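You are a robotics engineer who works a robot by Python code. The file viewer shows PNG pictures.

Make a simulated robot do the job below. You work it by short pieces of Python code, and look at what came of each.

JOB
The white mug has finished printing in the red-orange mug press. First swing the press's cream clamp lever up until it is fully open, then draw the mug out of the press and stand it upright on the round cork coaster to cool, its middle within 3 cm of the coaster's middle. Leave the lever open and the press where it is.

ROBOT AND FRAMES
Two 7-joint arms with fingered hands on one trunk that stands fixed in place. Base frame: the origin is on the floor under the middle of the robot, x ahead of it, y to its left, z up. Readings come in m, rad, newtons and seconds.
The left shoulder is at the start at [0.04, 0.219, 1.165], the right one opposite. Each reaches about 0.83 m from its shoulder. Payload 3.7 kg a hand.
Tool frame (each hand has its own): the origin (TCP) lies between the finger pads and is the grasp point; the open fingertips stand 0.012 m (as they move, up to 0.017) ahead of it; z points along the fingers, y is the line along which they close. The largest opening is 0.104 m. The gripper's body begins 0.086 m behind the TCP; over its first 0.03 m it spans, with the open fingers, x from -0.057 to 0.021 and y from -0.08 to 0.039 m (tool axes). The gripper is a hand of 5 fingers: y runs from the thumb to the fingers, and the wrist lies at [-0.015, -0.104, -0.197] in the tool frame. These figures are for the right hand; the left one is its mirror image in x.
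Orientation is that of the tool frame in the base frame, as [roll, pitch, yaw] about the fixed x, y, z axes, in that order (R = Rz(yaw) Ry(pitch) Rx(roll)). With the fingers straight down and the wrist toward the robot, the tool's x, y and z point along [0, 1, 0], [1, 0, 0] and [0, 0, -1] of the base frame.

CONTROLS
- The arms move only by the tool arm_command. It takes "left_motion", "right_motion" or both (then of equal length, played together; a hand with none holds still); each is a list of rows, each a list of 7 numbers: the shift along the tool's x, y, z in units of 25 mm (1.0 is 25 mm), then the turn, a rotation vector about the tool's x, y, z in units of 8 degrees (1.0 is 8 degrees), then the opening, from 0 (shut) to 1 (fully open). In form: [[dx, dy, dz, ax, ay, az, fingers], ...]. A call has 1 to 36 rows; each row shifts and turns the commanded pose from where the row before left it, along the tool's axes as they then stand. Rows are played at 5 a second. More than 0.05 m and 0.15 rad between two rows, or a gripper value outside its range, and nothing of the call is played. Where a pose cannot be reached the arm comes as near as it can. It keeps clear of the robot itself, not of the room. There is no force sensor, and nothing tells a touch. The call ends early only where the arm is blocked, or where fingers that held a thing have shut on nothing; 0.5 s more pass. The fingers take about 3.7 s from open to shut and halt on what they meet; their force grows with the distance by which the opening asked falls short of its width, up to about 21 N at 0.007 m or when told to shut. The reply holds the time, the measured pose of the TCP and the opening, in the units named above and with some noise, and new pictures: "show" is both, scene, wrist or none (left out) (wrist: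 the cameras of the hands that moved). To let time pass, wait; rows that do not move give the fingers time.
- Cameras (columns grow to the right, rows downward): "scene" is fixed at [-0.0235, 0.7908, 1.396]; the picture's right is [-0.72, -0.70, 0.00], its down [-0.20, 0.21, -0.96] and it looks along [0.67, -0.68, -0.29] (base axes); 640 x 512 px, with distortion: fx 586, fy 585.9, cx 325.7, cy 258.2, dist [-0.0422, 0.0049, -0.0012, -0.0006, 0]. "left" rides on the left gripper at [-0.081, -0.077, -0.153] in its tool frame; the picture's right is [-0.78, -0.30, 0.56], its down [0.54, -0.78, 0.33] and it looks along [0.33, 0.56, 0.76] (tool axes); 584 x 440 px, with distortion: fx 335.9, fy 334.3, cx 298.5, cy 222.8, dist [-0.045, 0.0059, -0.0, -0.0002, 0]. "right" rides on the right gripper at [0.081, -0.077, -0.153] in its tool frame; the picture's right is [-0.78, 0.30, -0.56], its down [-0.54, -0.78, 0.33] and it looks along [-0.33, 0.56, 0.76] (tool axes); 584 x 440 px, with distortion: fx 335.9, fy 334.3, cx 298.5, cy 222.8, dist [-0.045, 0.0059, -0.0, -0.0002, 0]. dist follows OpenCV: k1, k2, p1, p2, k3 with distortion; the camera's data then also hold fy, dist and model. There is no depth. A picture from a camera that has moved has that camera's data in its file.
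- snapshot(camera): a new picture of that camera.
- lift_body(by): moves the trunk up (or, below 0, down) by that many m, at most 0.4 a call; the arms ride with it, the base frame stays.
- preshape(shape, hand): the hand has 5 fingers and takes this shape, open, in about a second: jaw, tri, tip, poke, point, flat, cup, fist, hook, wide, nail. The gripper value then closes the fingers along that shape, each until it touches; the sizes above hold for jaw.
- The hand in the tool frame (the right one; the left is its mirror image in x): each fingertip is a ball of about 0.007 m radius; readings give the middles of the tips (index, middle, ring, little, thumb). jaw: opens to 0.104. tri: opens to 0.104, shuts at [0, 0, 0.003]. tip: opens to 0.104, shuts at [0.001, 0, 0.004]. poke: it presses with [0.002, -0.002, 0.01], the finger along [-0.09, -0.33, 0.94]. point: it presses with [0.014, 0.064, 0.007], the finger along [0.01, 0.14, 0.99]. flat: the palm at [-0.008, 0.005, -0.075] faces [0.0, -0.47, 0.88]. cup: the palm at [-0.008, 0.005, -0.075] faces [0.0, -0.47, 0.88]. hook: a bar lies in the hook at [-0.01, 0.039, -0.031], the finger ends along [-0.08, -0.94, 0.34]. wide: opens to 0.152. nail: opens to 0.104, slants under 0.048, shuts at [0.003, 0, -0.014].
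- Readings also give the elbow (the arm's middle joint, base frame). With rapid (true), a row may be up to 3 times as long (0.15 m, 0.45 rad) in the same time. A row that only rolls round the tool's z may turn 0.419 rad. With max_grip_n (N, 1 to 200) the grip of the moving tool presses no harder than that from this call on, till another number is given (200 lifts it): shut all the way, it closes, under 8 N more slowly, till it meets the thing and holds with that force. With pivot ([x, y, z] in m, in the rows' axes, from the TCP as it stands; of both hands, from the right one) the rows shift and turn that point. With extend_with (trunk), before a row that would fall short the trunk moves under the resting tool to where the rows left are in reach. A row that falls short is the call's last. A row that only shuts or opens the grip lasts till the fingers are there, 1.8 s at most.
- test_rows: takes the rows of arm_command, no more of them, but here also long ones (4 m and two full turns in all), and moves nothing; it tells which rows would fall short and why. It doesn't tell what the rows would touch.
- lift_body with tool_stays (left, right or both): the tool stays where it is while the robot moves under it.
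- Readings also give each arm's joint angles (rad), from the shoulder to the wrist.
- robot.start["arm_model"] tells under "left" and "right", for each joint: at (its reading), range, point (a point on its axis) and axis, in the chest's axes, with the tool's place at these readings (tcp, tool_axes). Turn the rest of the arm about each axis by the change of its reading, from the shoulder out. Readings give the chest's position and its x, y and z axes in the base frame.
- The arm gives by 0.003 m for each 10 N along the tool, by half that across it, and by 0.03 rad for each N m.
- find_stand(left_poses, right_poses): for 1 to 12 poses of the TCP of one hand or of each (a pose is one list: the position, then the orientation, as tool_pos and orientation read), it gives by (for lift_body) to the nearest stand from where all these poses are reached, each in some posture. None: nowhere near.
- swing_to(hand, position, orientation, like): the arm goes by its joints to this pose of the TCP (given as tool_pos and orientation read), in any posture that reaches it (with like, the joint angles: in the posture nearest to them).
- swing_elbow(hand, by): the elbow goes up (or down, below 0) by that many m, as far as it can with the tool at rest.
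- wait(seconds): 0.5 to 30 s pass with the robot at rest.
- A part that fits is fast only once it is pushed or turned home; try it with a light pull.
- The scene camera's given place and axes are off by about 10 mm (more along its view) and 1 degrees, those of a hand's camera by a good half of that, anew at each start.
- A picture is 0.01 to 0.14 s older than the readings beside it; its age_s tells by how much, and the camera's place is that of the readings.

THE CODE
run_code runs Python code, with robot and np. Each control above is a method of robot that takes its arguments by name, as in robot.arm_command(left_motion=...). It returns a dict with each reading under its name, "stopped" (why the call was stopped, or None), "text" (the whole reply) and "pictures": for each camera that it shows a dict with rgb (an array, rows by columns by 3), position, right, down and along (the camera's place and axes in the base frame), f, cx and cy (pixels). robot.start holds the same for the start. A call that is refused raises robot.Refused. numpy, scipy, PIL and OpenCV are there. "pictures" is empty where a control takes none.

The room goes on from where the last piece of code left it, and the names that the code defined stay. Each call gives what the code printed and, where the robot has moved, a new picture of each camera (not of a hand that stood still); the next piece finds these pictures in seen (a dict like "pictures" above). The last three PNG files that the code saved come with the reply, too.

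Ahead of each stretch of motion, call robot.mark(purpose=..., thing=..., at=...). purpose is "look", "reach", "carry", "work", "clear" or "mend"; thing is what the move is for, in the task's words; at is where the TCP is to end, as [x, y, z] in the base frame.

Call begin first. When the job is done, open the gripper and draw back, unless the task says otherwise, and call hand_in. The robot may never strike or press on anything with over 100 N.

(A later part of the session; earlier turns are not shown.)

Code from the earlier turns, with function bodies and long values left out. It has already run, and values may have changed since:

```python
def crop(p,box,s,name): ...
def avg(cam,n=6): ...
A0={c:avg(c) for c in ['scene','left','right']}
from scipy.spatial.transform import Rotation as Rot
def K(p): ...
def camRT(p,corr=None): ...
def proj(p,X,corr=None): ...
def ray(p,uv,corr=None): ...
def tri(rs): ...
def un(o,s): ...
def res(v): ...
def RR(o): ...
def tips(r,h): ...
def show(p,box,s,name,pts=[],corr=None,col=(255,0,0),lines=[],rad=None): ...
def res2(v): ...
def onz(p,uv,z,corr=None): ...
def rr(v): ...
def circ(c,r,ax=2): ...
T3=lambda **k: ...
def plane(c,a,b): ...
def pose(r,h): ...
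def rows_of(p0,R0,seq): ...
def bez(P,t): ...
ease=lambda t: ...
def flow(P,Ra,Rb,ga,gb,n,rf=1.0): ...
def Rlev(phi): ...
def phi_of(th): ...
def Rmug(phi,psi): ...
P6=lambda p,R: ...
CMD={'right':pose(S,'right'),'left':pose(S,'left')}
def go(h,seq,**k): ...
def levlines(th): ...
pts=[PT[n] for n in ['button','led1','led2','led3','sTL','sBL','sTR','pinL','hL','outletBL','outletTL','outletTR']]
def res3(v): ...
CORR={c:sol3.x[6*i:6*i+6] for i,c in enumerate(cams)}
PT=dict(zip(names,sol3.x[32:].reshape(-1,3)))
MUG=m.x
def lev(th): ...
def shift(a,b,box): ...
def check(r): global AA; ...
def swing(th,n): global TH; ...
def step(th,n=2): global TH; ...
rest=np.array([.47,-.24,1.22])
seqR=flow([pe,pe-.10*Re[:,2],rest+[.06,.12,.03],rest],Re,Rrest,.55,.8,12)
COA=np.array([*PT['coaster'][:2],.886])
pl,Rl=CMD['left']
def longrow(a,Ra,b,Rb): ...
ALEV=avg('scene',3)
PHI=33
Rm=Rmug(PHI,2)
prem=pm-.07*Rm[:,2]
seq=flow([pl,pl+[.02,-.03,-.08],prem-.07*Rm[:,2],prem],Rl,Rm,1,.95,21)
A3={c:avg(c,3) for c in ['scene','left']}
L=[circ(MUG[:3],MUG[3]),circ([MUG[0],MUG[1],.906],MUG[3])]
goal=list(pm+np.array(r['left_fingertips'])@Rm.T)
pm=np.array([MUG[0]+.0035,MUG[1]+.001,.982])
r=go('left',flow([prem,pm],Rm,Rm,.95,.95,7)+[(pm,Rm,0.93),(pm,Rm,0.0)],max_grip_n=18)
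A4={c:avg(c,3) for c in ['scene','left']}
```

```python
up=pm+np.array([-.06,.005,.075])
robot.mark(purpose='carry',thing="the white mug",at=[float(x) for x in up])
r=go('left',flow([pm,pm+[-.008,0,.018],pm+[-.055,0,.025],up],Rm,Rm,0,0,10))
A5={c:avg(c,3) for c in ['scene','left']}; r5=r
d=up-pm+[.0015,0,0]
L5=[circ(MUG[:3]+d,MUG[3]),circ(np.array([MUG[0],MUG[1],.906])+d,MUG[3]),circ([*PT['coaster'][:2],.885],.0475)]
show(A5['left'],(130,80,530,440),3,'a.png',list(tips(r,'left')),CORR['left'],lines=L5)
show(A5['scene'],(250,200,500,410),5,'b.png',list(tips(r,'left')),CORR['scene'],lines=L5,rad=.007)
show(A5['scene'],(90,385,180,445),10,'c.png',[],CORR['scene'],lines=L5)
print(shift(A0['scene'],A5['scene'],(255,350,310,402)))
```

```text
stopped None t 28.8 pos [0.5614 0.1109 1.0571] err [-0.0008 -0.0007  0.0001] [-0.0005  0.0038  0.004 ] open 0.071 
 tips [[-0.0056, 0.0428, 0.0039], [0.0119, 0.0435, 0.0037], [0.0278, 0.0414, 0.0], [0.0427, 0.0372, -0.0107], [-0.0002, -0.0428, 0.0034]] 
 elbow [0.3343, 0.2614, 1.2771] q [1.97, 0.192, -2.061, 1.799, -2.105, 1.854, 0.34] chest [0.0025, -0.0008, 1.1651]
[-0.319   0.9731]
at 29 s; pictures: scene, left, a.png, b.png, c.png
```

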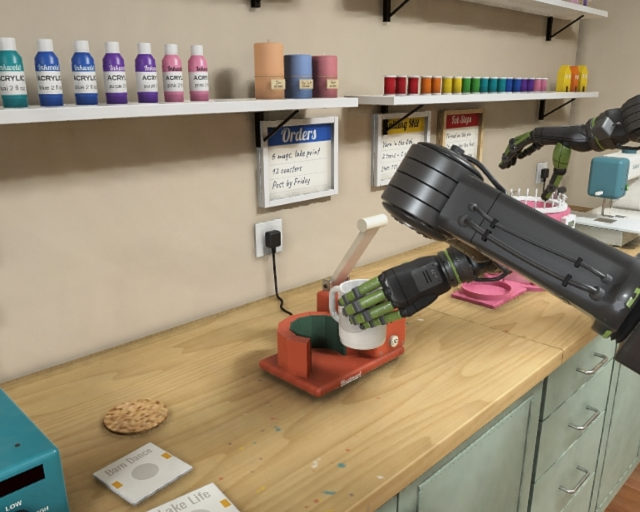

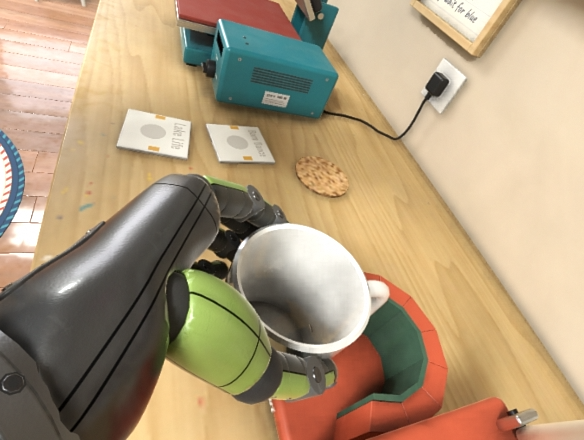

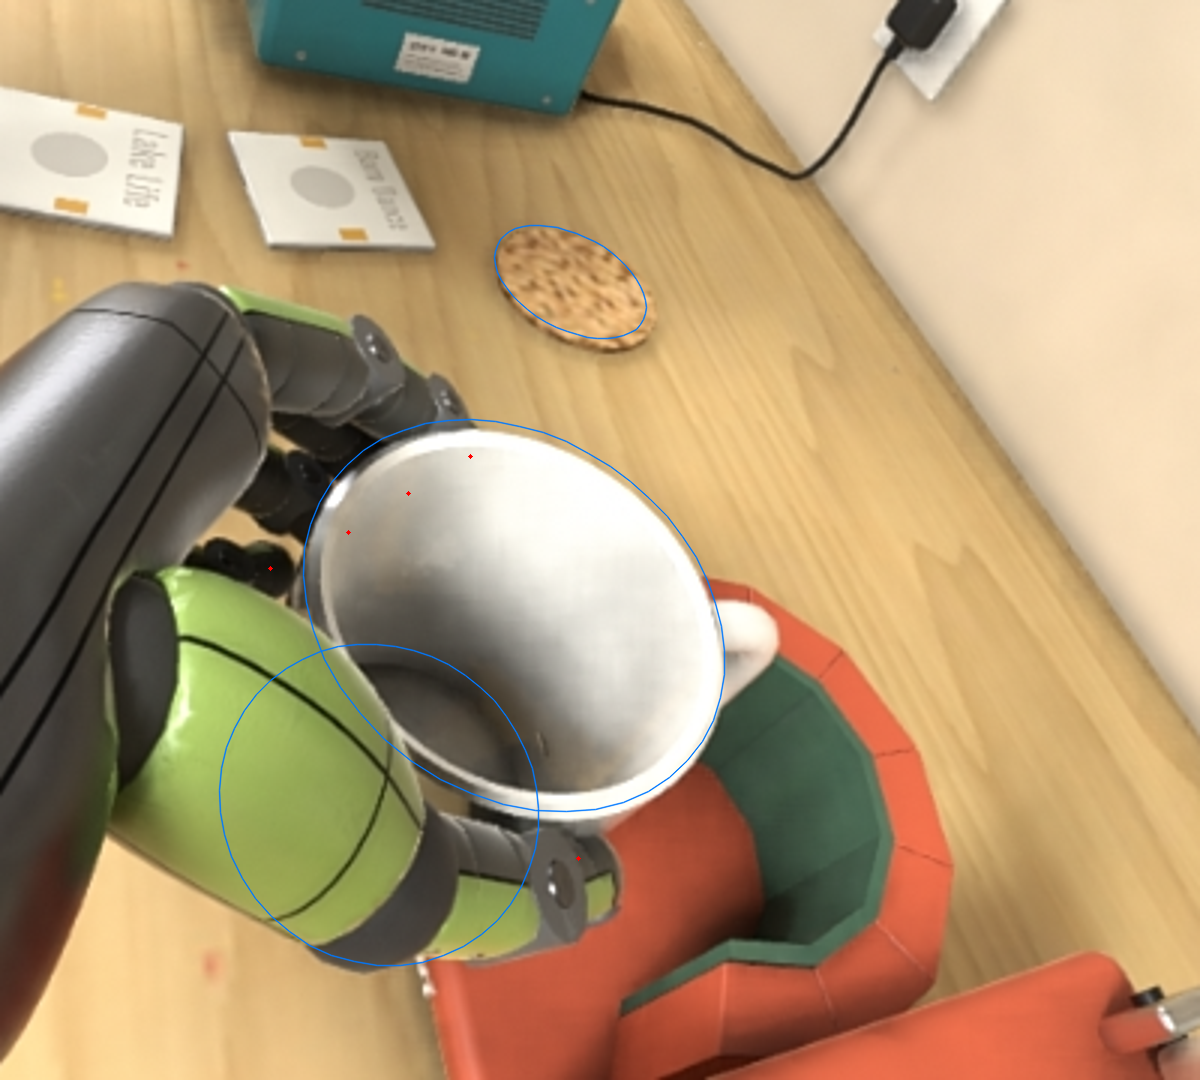

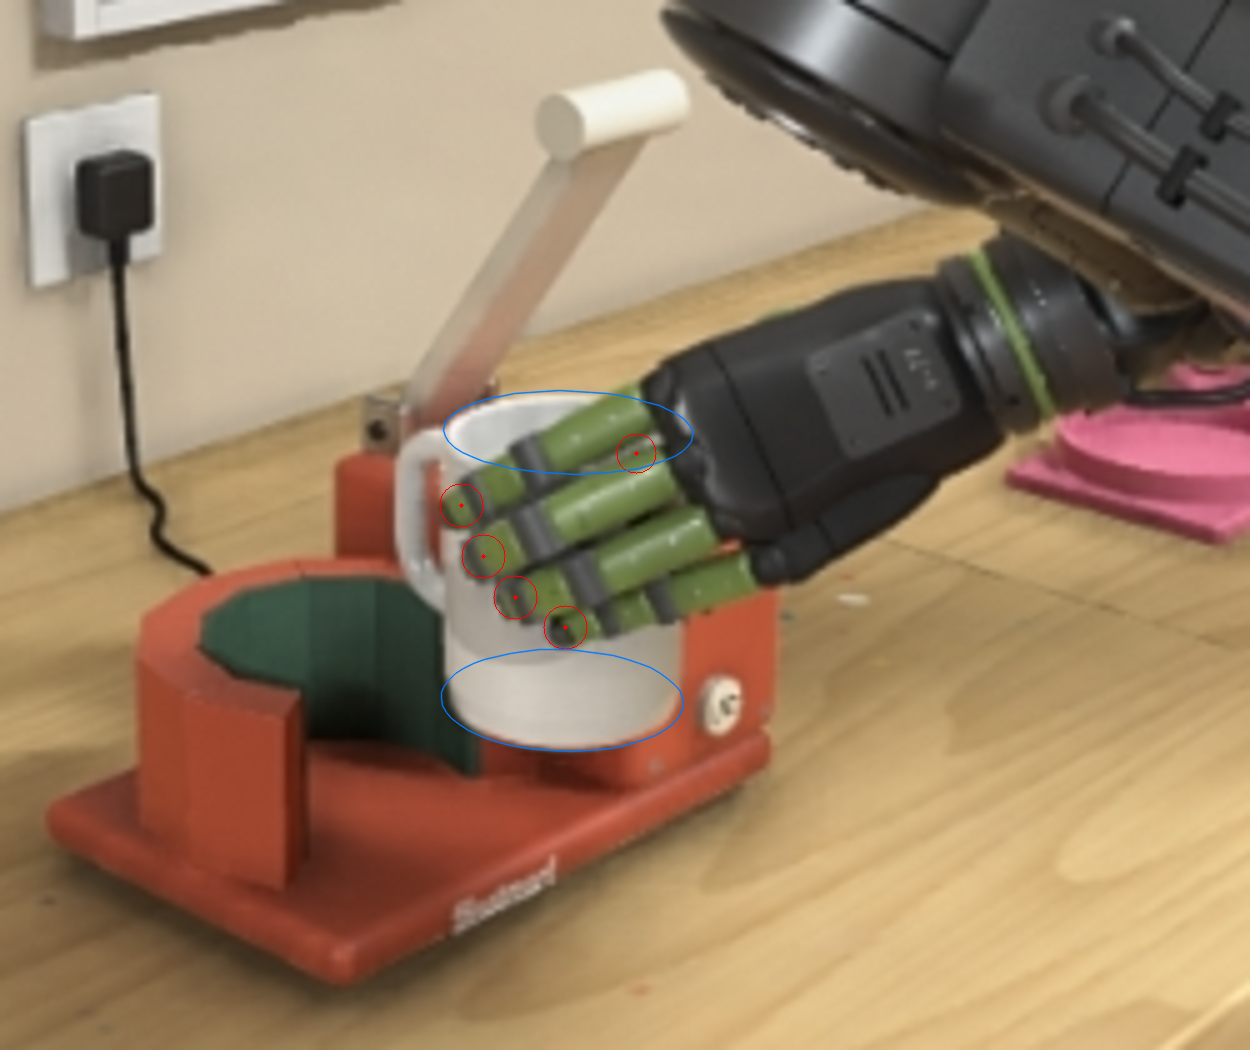

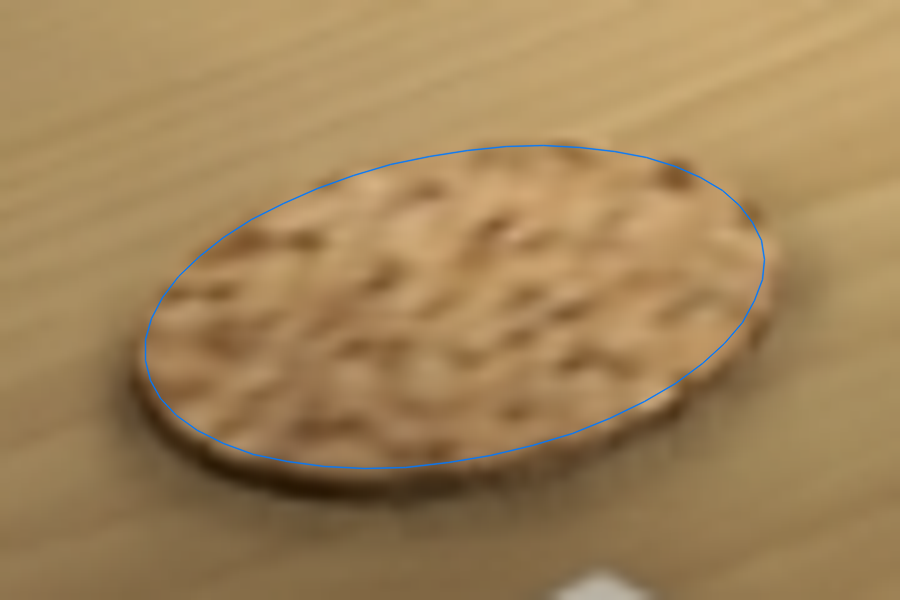

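```python
Rc_=Rmug(PHI,-7); pc_=np.array([.7645+.0015,.4215,.9615])
seq=flow([up,up+[0,.16,.04],pc_+[-.02,-.03,.11],pc_+[0,0,.05],pc_],Rm,Rc_,0,0,24,rf=.75)
print(robot.test_rows(left_motion=rows_of(*CMD['left'],seq))['text'].split('\n')[0])
robot.mark(purpose='carry',thing="the white mug",at=[float(x) for x in pc_])
r=go('left',seq)
A6={c:avg(c,3) for c in ['scene','left']}; r6=r
c0=np.array([.7645,.4215,.885])
L6=[circ(c0+[0,0,.095],MUG[3]),circ(c0,.037),circ(c0,.049)]
show(A6['left'],(130,80,530,440),3,'a.png',[],CORR['left'],lines=L6)
show(A6['scene'],(70,310,220,450),7,'b.png',[],CORR['scene'],lines=L6)
show(A6['scene'],(70,310,220,450),7,'c.png')
print('mug in hand shift',shift(A5['left'],A6['left'],(275,215,395,350)))
```

```text
every row is in reach
stopped None t 33.9 pos [0.7645 0.4228 0.9641] err [-0.0015  0.0013  0.0026] [-0.003  -0.0012  0.0029] open 0.0713 
 tips [[-0.0057, 0.0428, 0.0043], [0.011, 0.0432, 0.0042], [0.0284, 0.04, 0.0], [0.0421, 0.0392, -0.0111], [-0.0013, -0.0435, 0.0032]] 
 elbow [0.3101, 0.3843, 1.1718] q [1.644, 0.599, -2.203, 0.948, -2.512, 0.764, -0.204] chest [0.0015, 0.0008, 1.1647]
mug in hand shift [ 0.9163 -0.0399]
at 34 s; pictures: scene, left, a.png, b.png, c.png
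```

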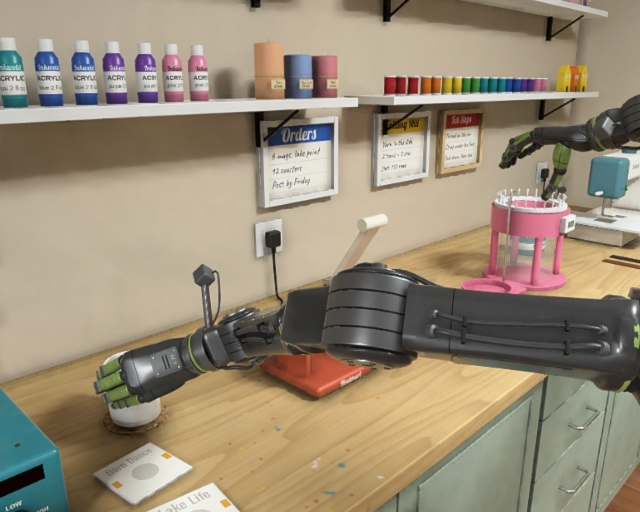

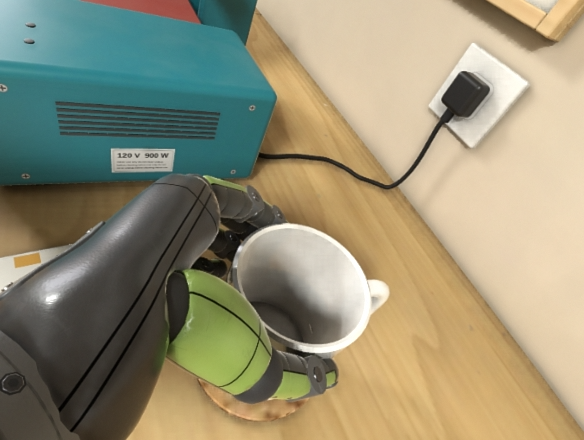

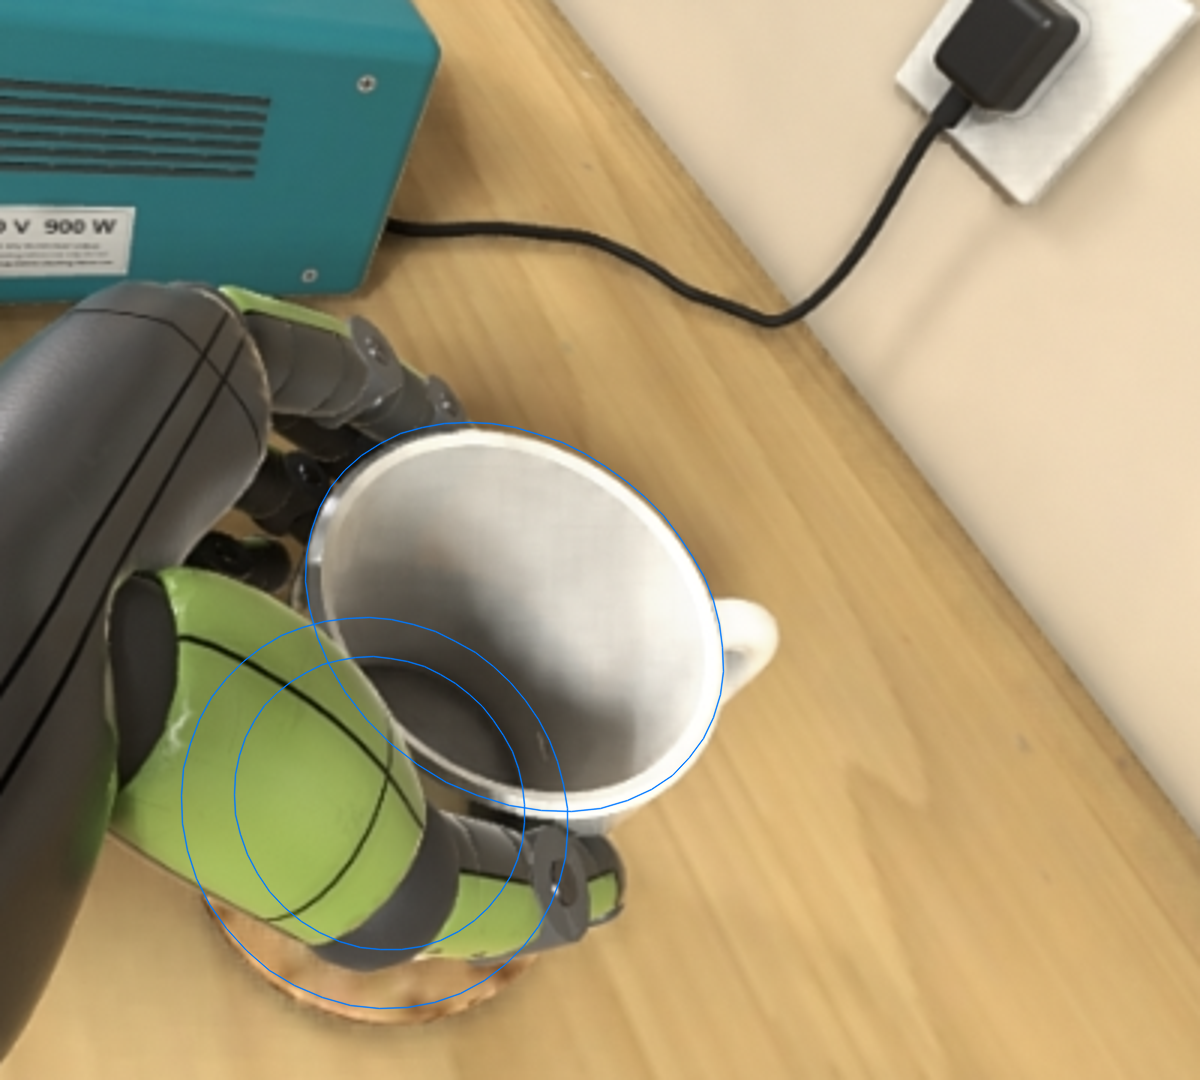

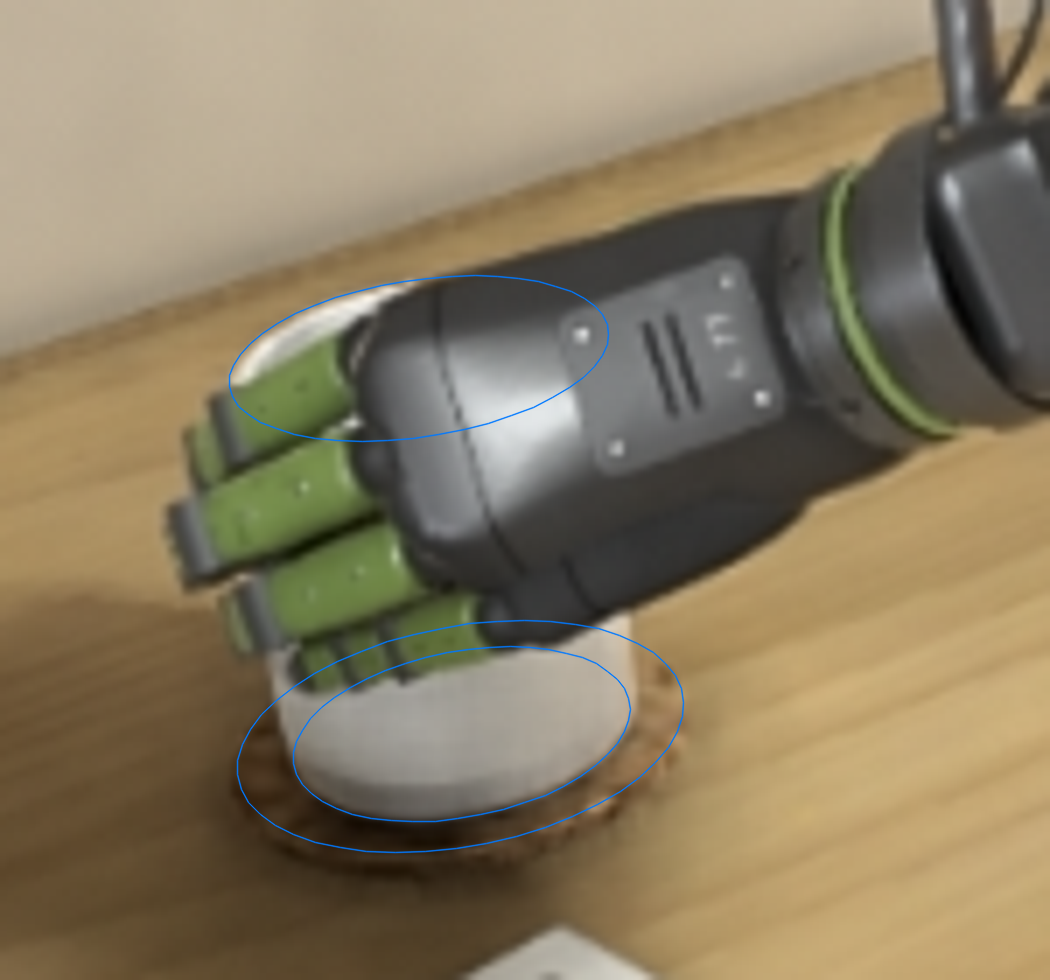

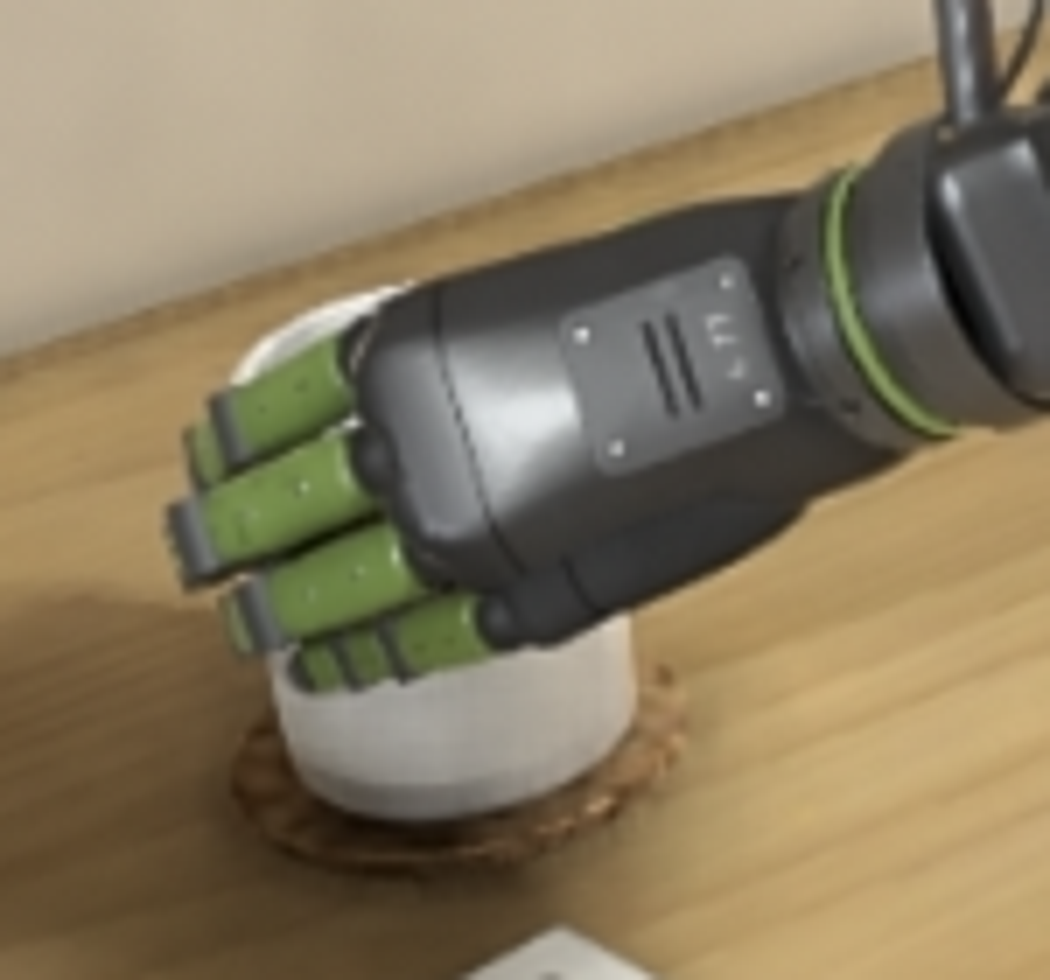

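```python
pd=pc_-[0,0,.002]
robot.mark(purpose='carry',thing="the white mug",at=[float(x) for x in pd])
r=go('left',[(pd,Rc_,0)])
B=avg('left',2)
robot.mark(purpose='clear',thing="the white mug",at=[float(x) for x in pd])
r=go('left',[(pd,Rc_,1.0)])
A7={c:avg(c,2) for c in ['scene','left']}
print('mug in hand shift',shift(A6['left'],B,(275,215,395,340)),shift(B,A7['left'],(300,215,395,340)))
show(A7['left'],(130,80,530,440),3,'a.png',[],CORR['left'],lines=L6)
show(A7['scene'],(70,310,220,450),7,'b.png',[],CORR['scene'],lines=L6)
```

```text
stopped None t 34.4 pos [0.7641 0.4226 0.9637] err [-0.0019  0.0011  0.0042] [-0.0045 -0.0032  0.0046] open 0.0714 
 tips [[-0.0049, 0.0433, 0.0045], [0.011, 0.0432, 0.0042], [0.0268, 0.0406, -0.0002], [0.0421, 0.0392, -0.0111], [-0.0013, -0.0435, 0.0032]] 
 elbow [0.3135, 0.3845, 1.1734] q [1.642, 0.597, -2.203, 0.946, -2.515, 0.764, -0.202] chest [0.001, 0.0005, 1.1647]
stopped None t 36.8 pos [0.7656 0.4212 0.9594] err [-0.0004 -0.0003 -0.0001] [-0.0055 -0.0002  0.0046] open 0.0962 
 tips [[-0.006, 0.0578, 0.0028], [0.0109, 0.0598, 0.004], [0.0269, 0.0588, 0.0005], [0.0429, 0.0568, -0.0197], [-0.0003, -0.0606, 0.0017]] 
 elbow [0.3141, 0.3852, 1.1715] q [1.639, 0.595, -2.201, 0.944, -2.513, 0.764, -0.201] chest [0.0016, 0.001, 1.1646]
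mug in hand shift [ 0.4413 -0.3664] [ 1.6191 -3.1309]
at 39 s; pictures: scene, left, a.png, b.png
```

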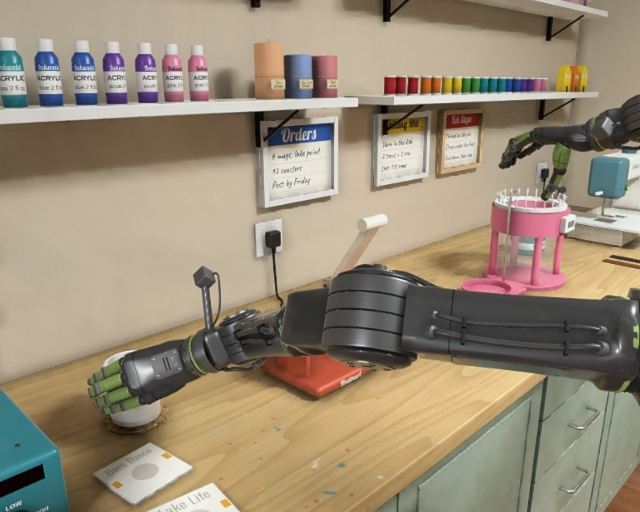

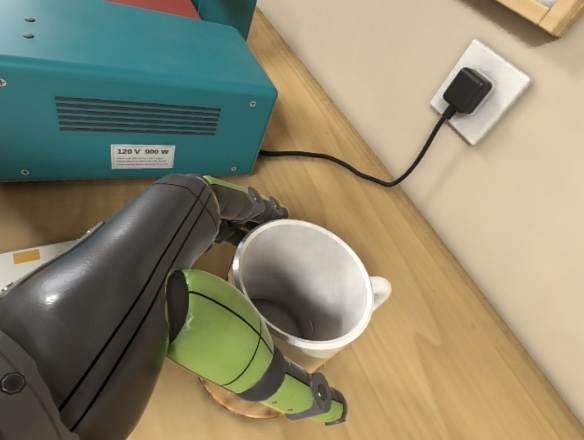

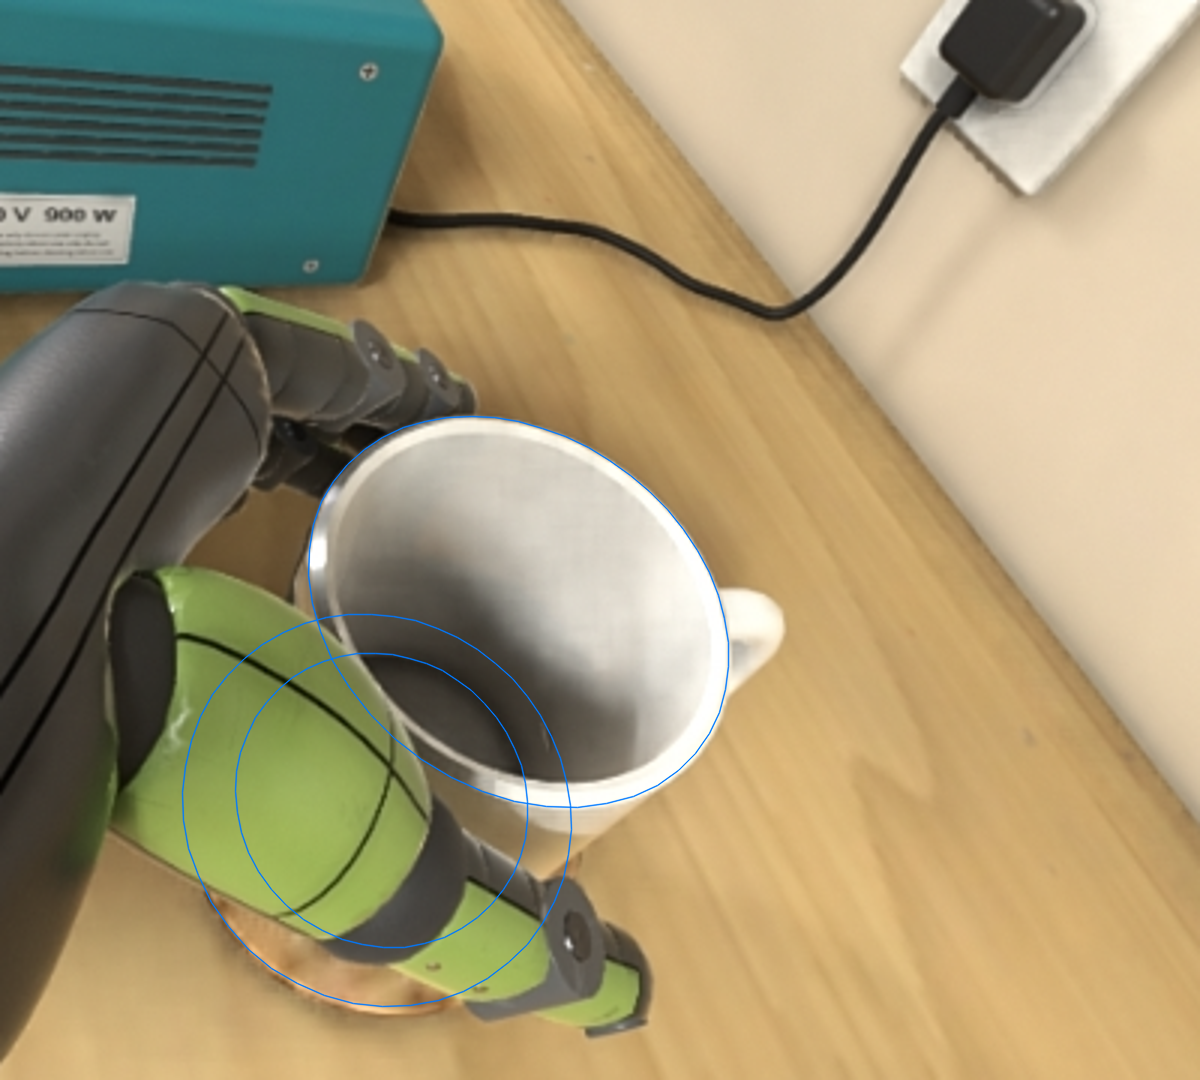

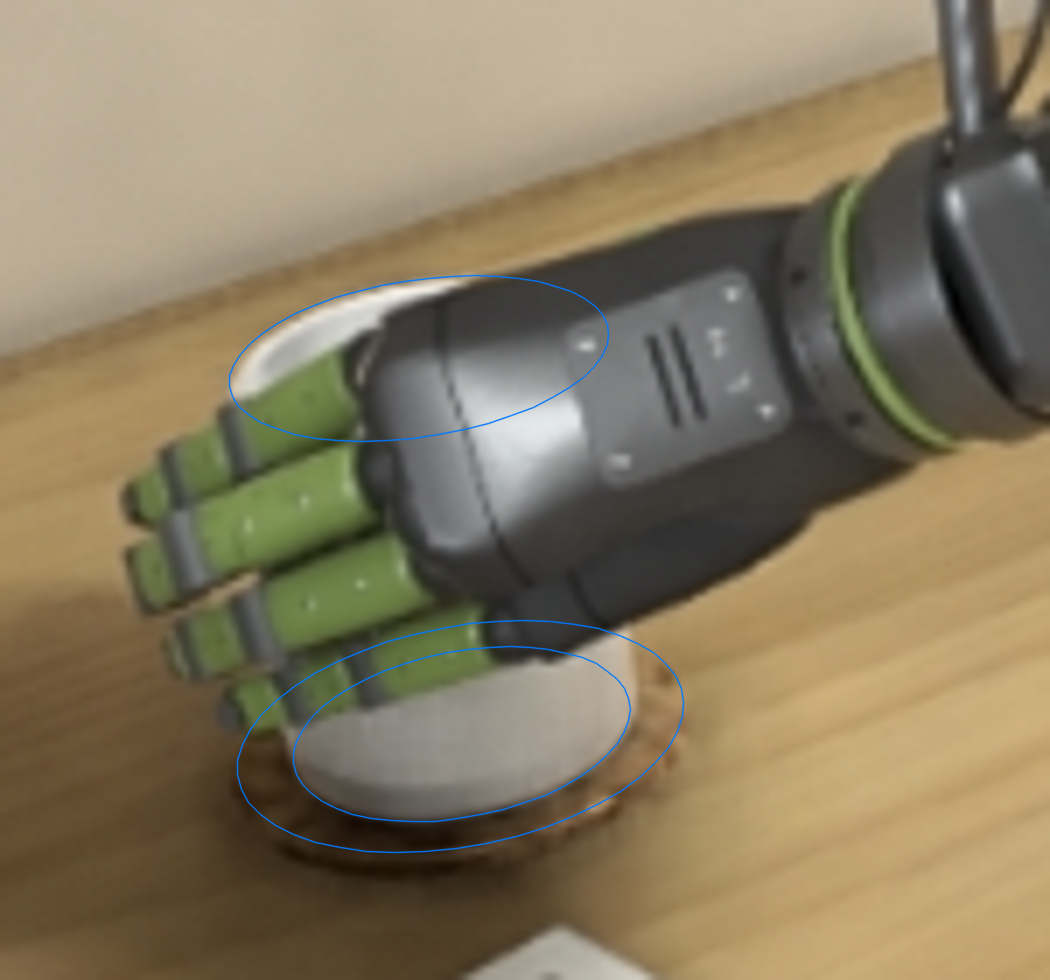

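```python
end=np.array([.56,.43,1.13])
seq=flow([pd,pd-.12*Rc_[:,2],end],Rc_,Rc_,1,1,11)
print(robot.test_rows(left_motion=rows_of(*CMD['left'],seq))['text'].split('\n')[0])
robot.mark(purpose='clear',thing="the white mug",at=[float(x) for x in end])
r=go('left',seq)
A8={c:avg(c,3) for c in ['scene','left','right']}
show(A8['scene'],(70,180,430,450),3,'a.png',pts,CORR['scene'],lines=L6+levlines(57))
show(A8['left'],(0,0,584,440),2,'b.png',[],CORR['left'],lines=L6)
show(A8['right'],(0,0,250,300),3,'c.png',[],CORR['right'],lines=levlines(57))
print('lever shift',shift(ALEV,A8['scene'],(350,208,378,240)))
```

```text
every row is in reach
stopped None t 44.4 pos [0.5596 0.4319 1.1297] err [-0.0004  0.0019 -0.0003] [-0.0032 -0.0002  0.0035] open 0.0962 
 tips [[-0.006, 0.0578, 0.0028], [0.0109, 0.0598, 0.004], [0.0269, 0.0588, 0.0005], [0.0429, 0.0568, -0.0197], [-0.0003, -0.0606, 0.0017]] 
 elbow [0.1328, 0.5174, 1.2241] q [2.238, 1.267, -2.14, 2.009, -2.484, 1.319, -0.485] chest [0.001, 0.0, 1.1645]
lever shift [11.0815  1.0585]
at 50 s; pictures: scene, left, a.png, b.png, c.png
```

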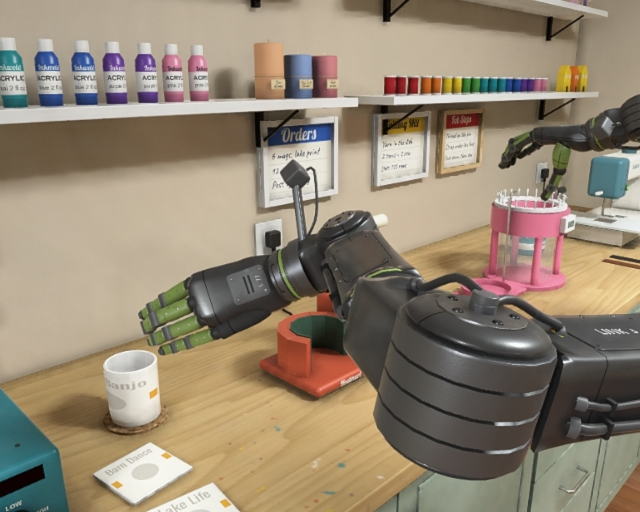

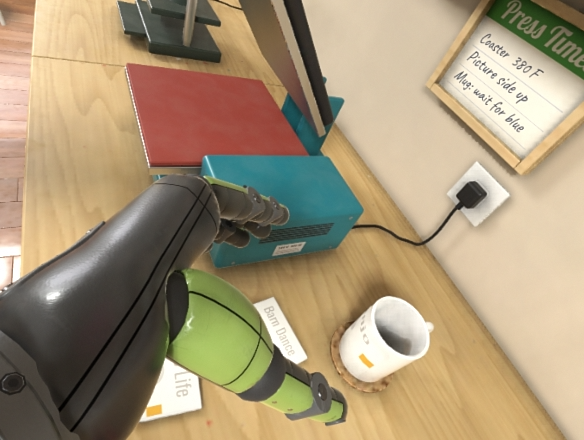

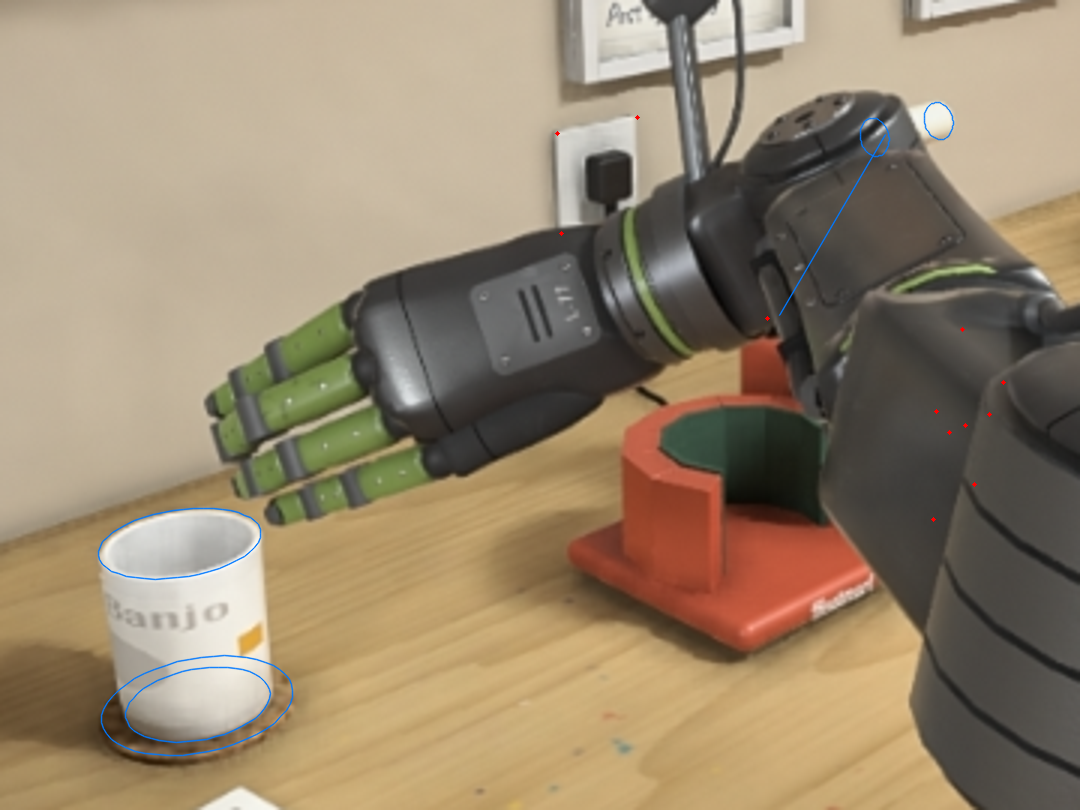

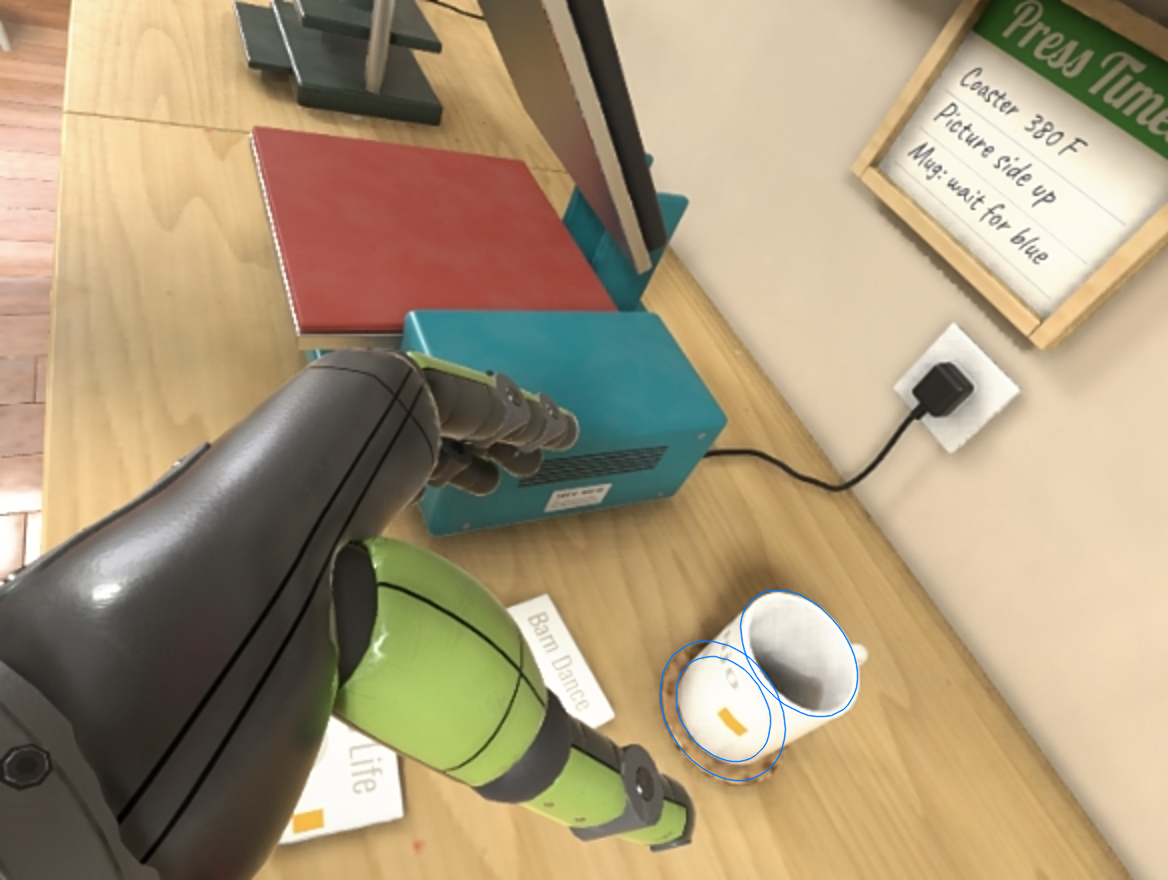

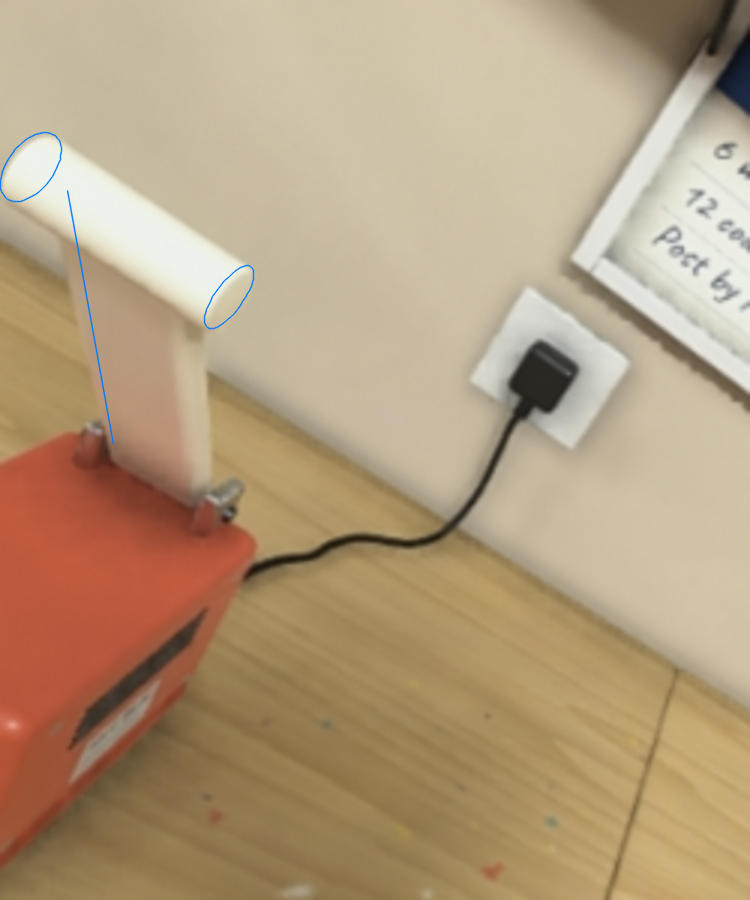

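Request:
hand_in()

```text
Handed in.
```

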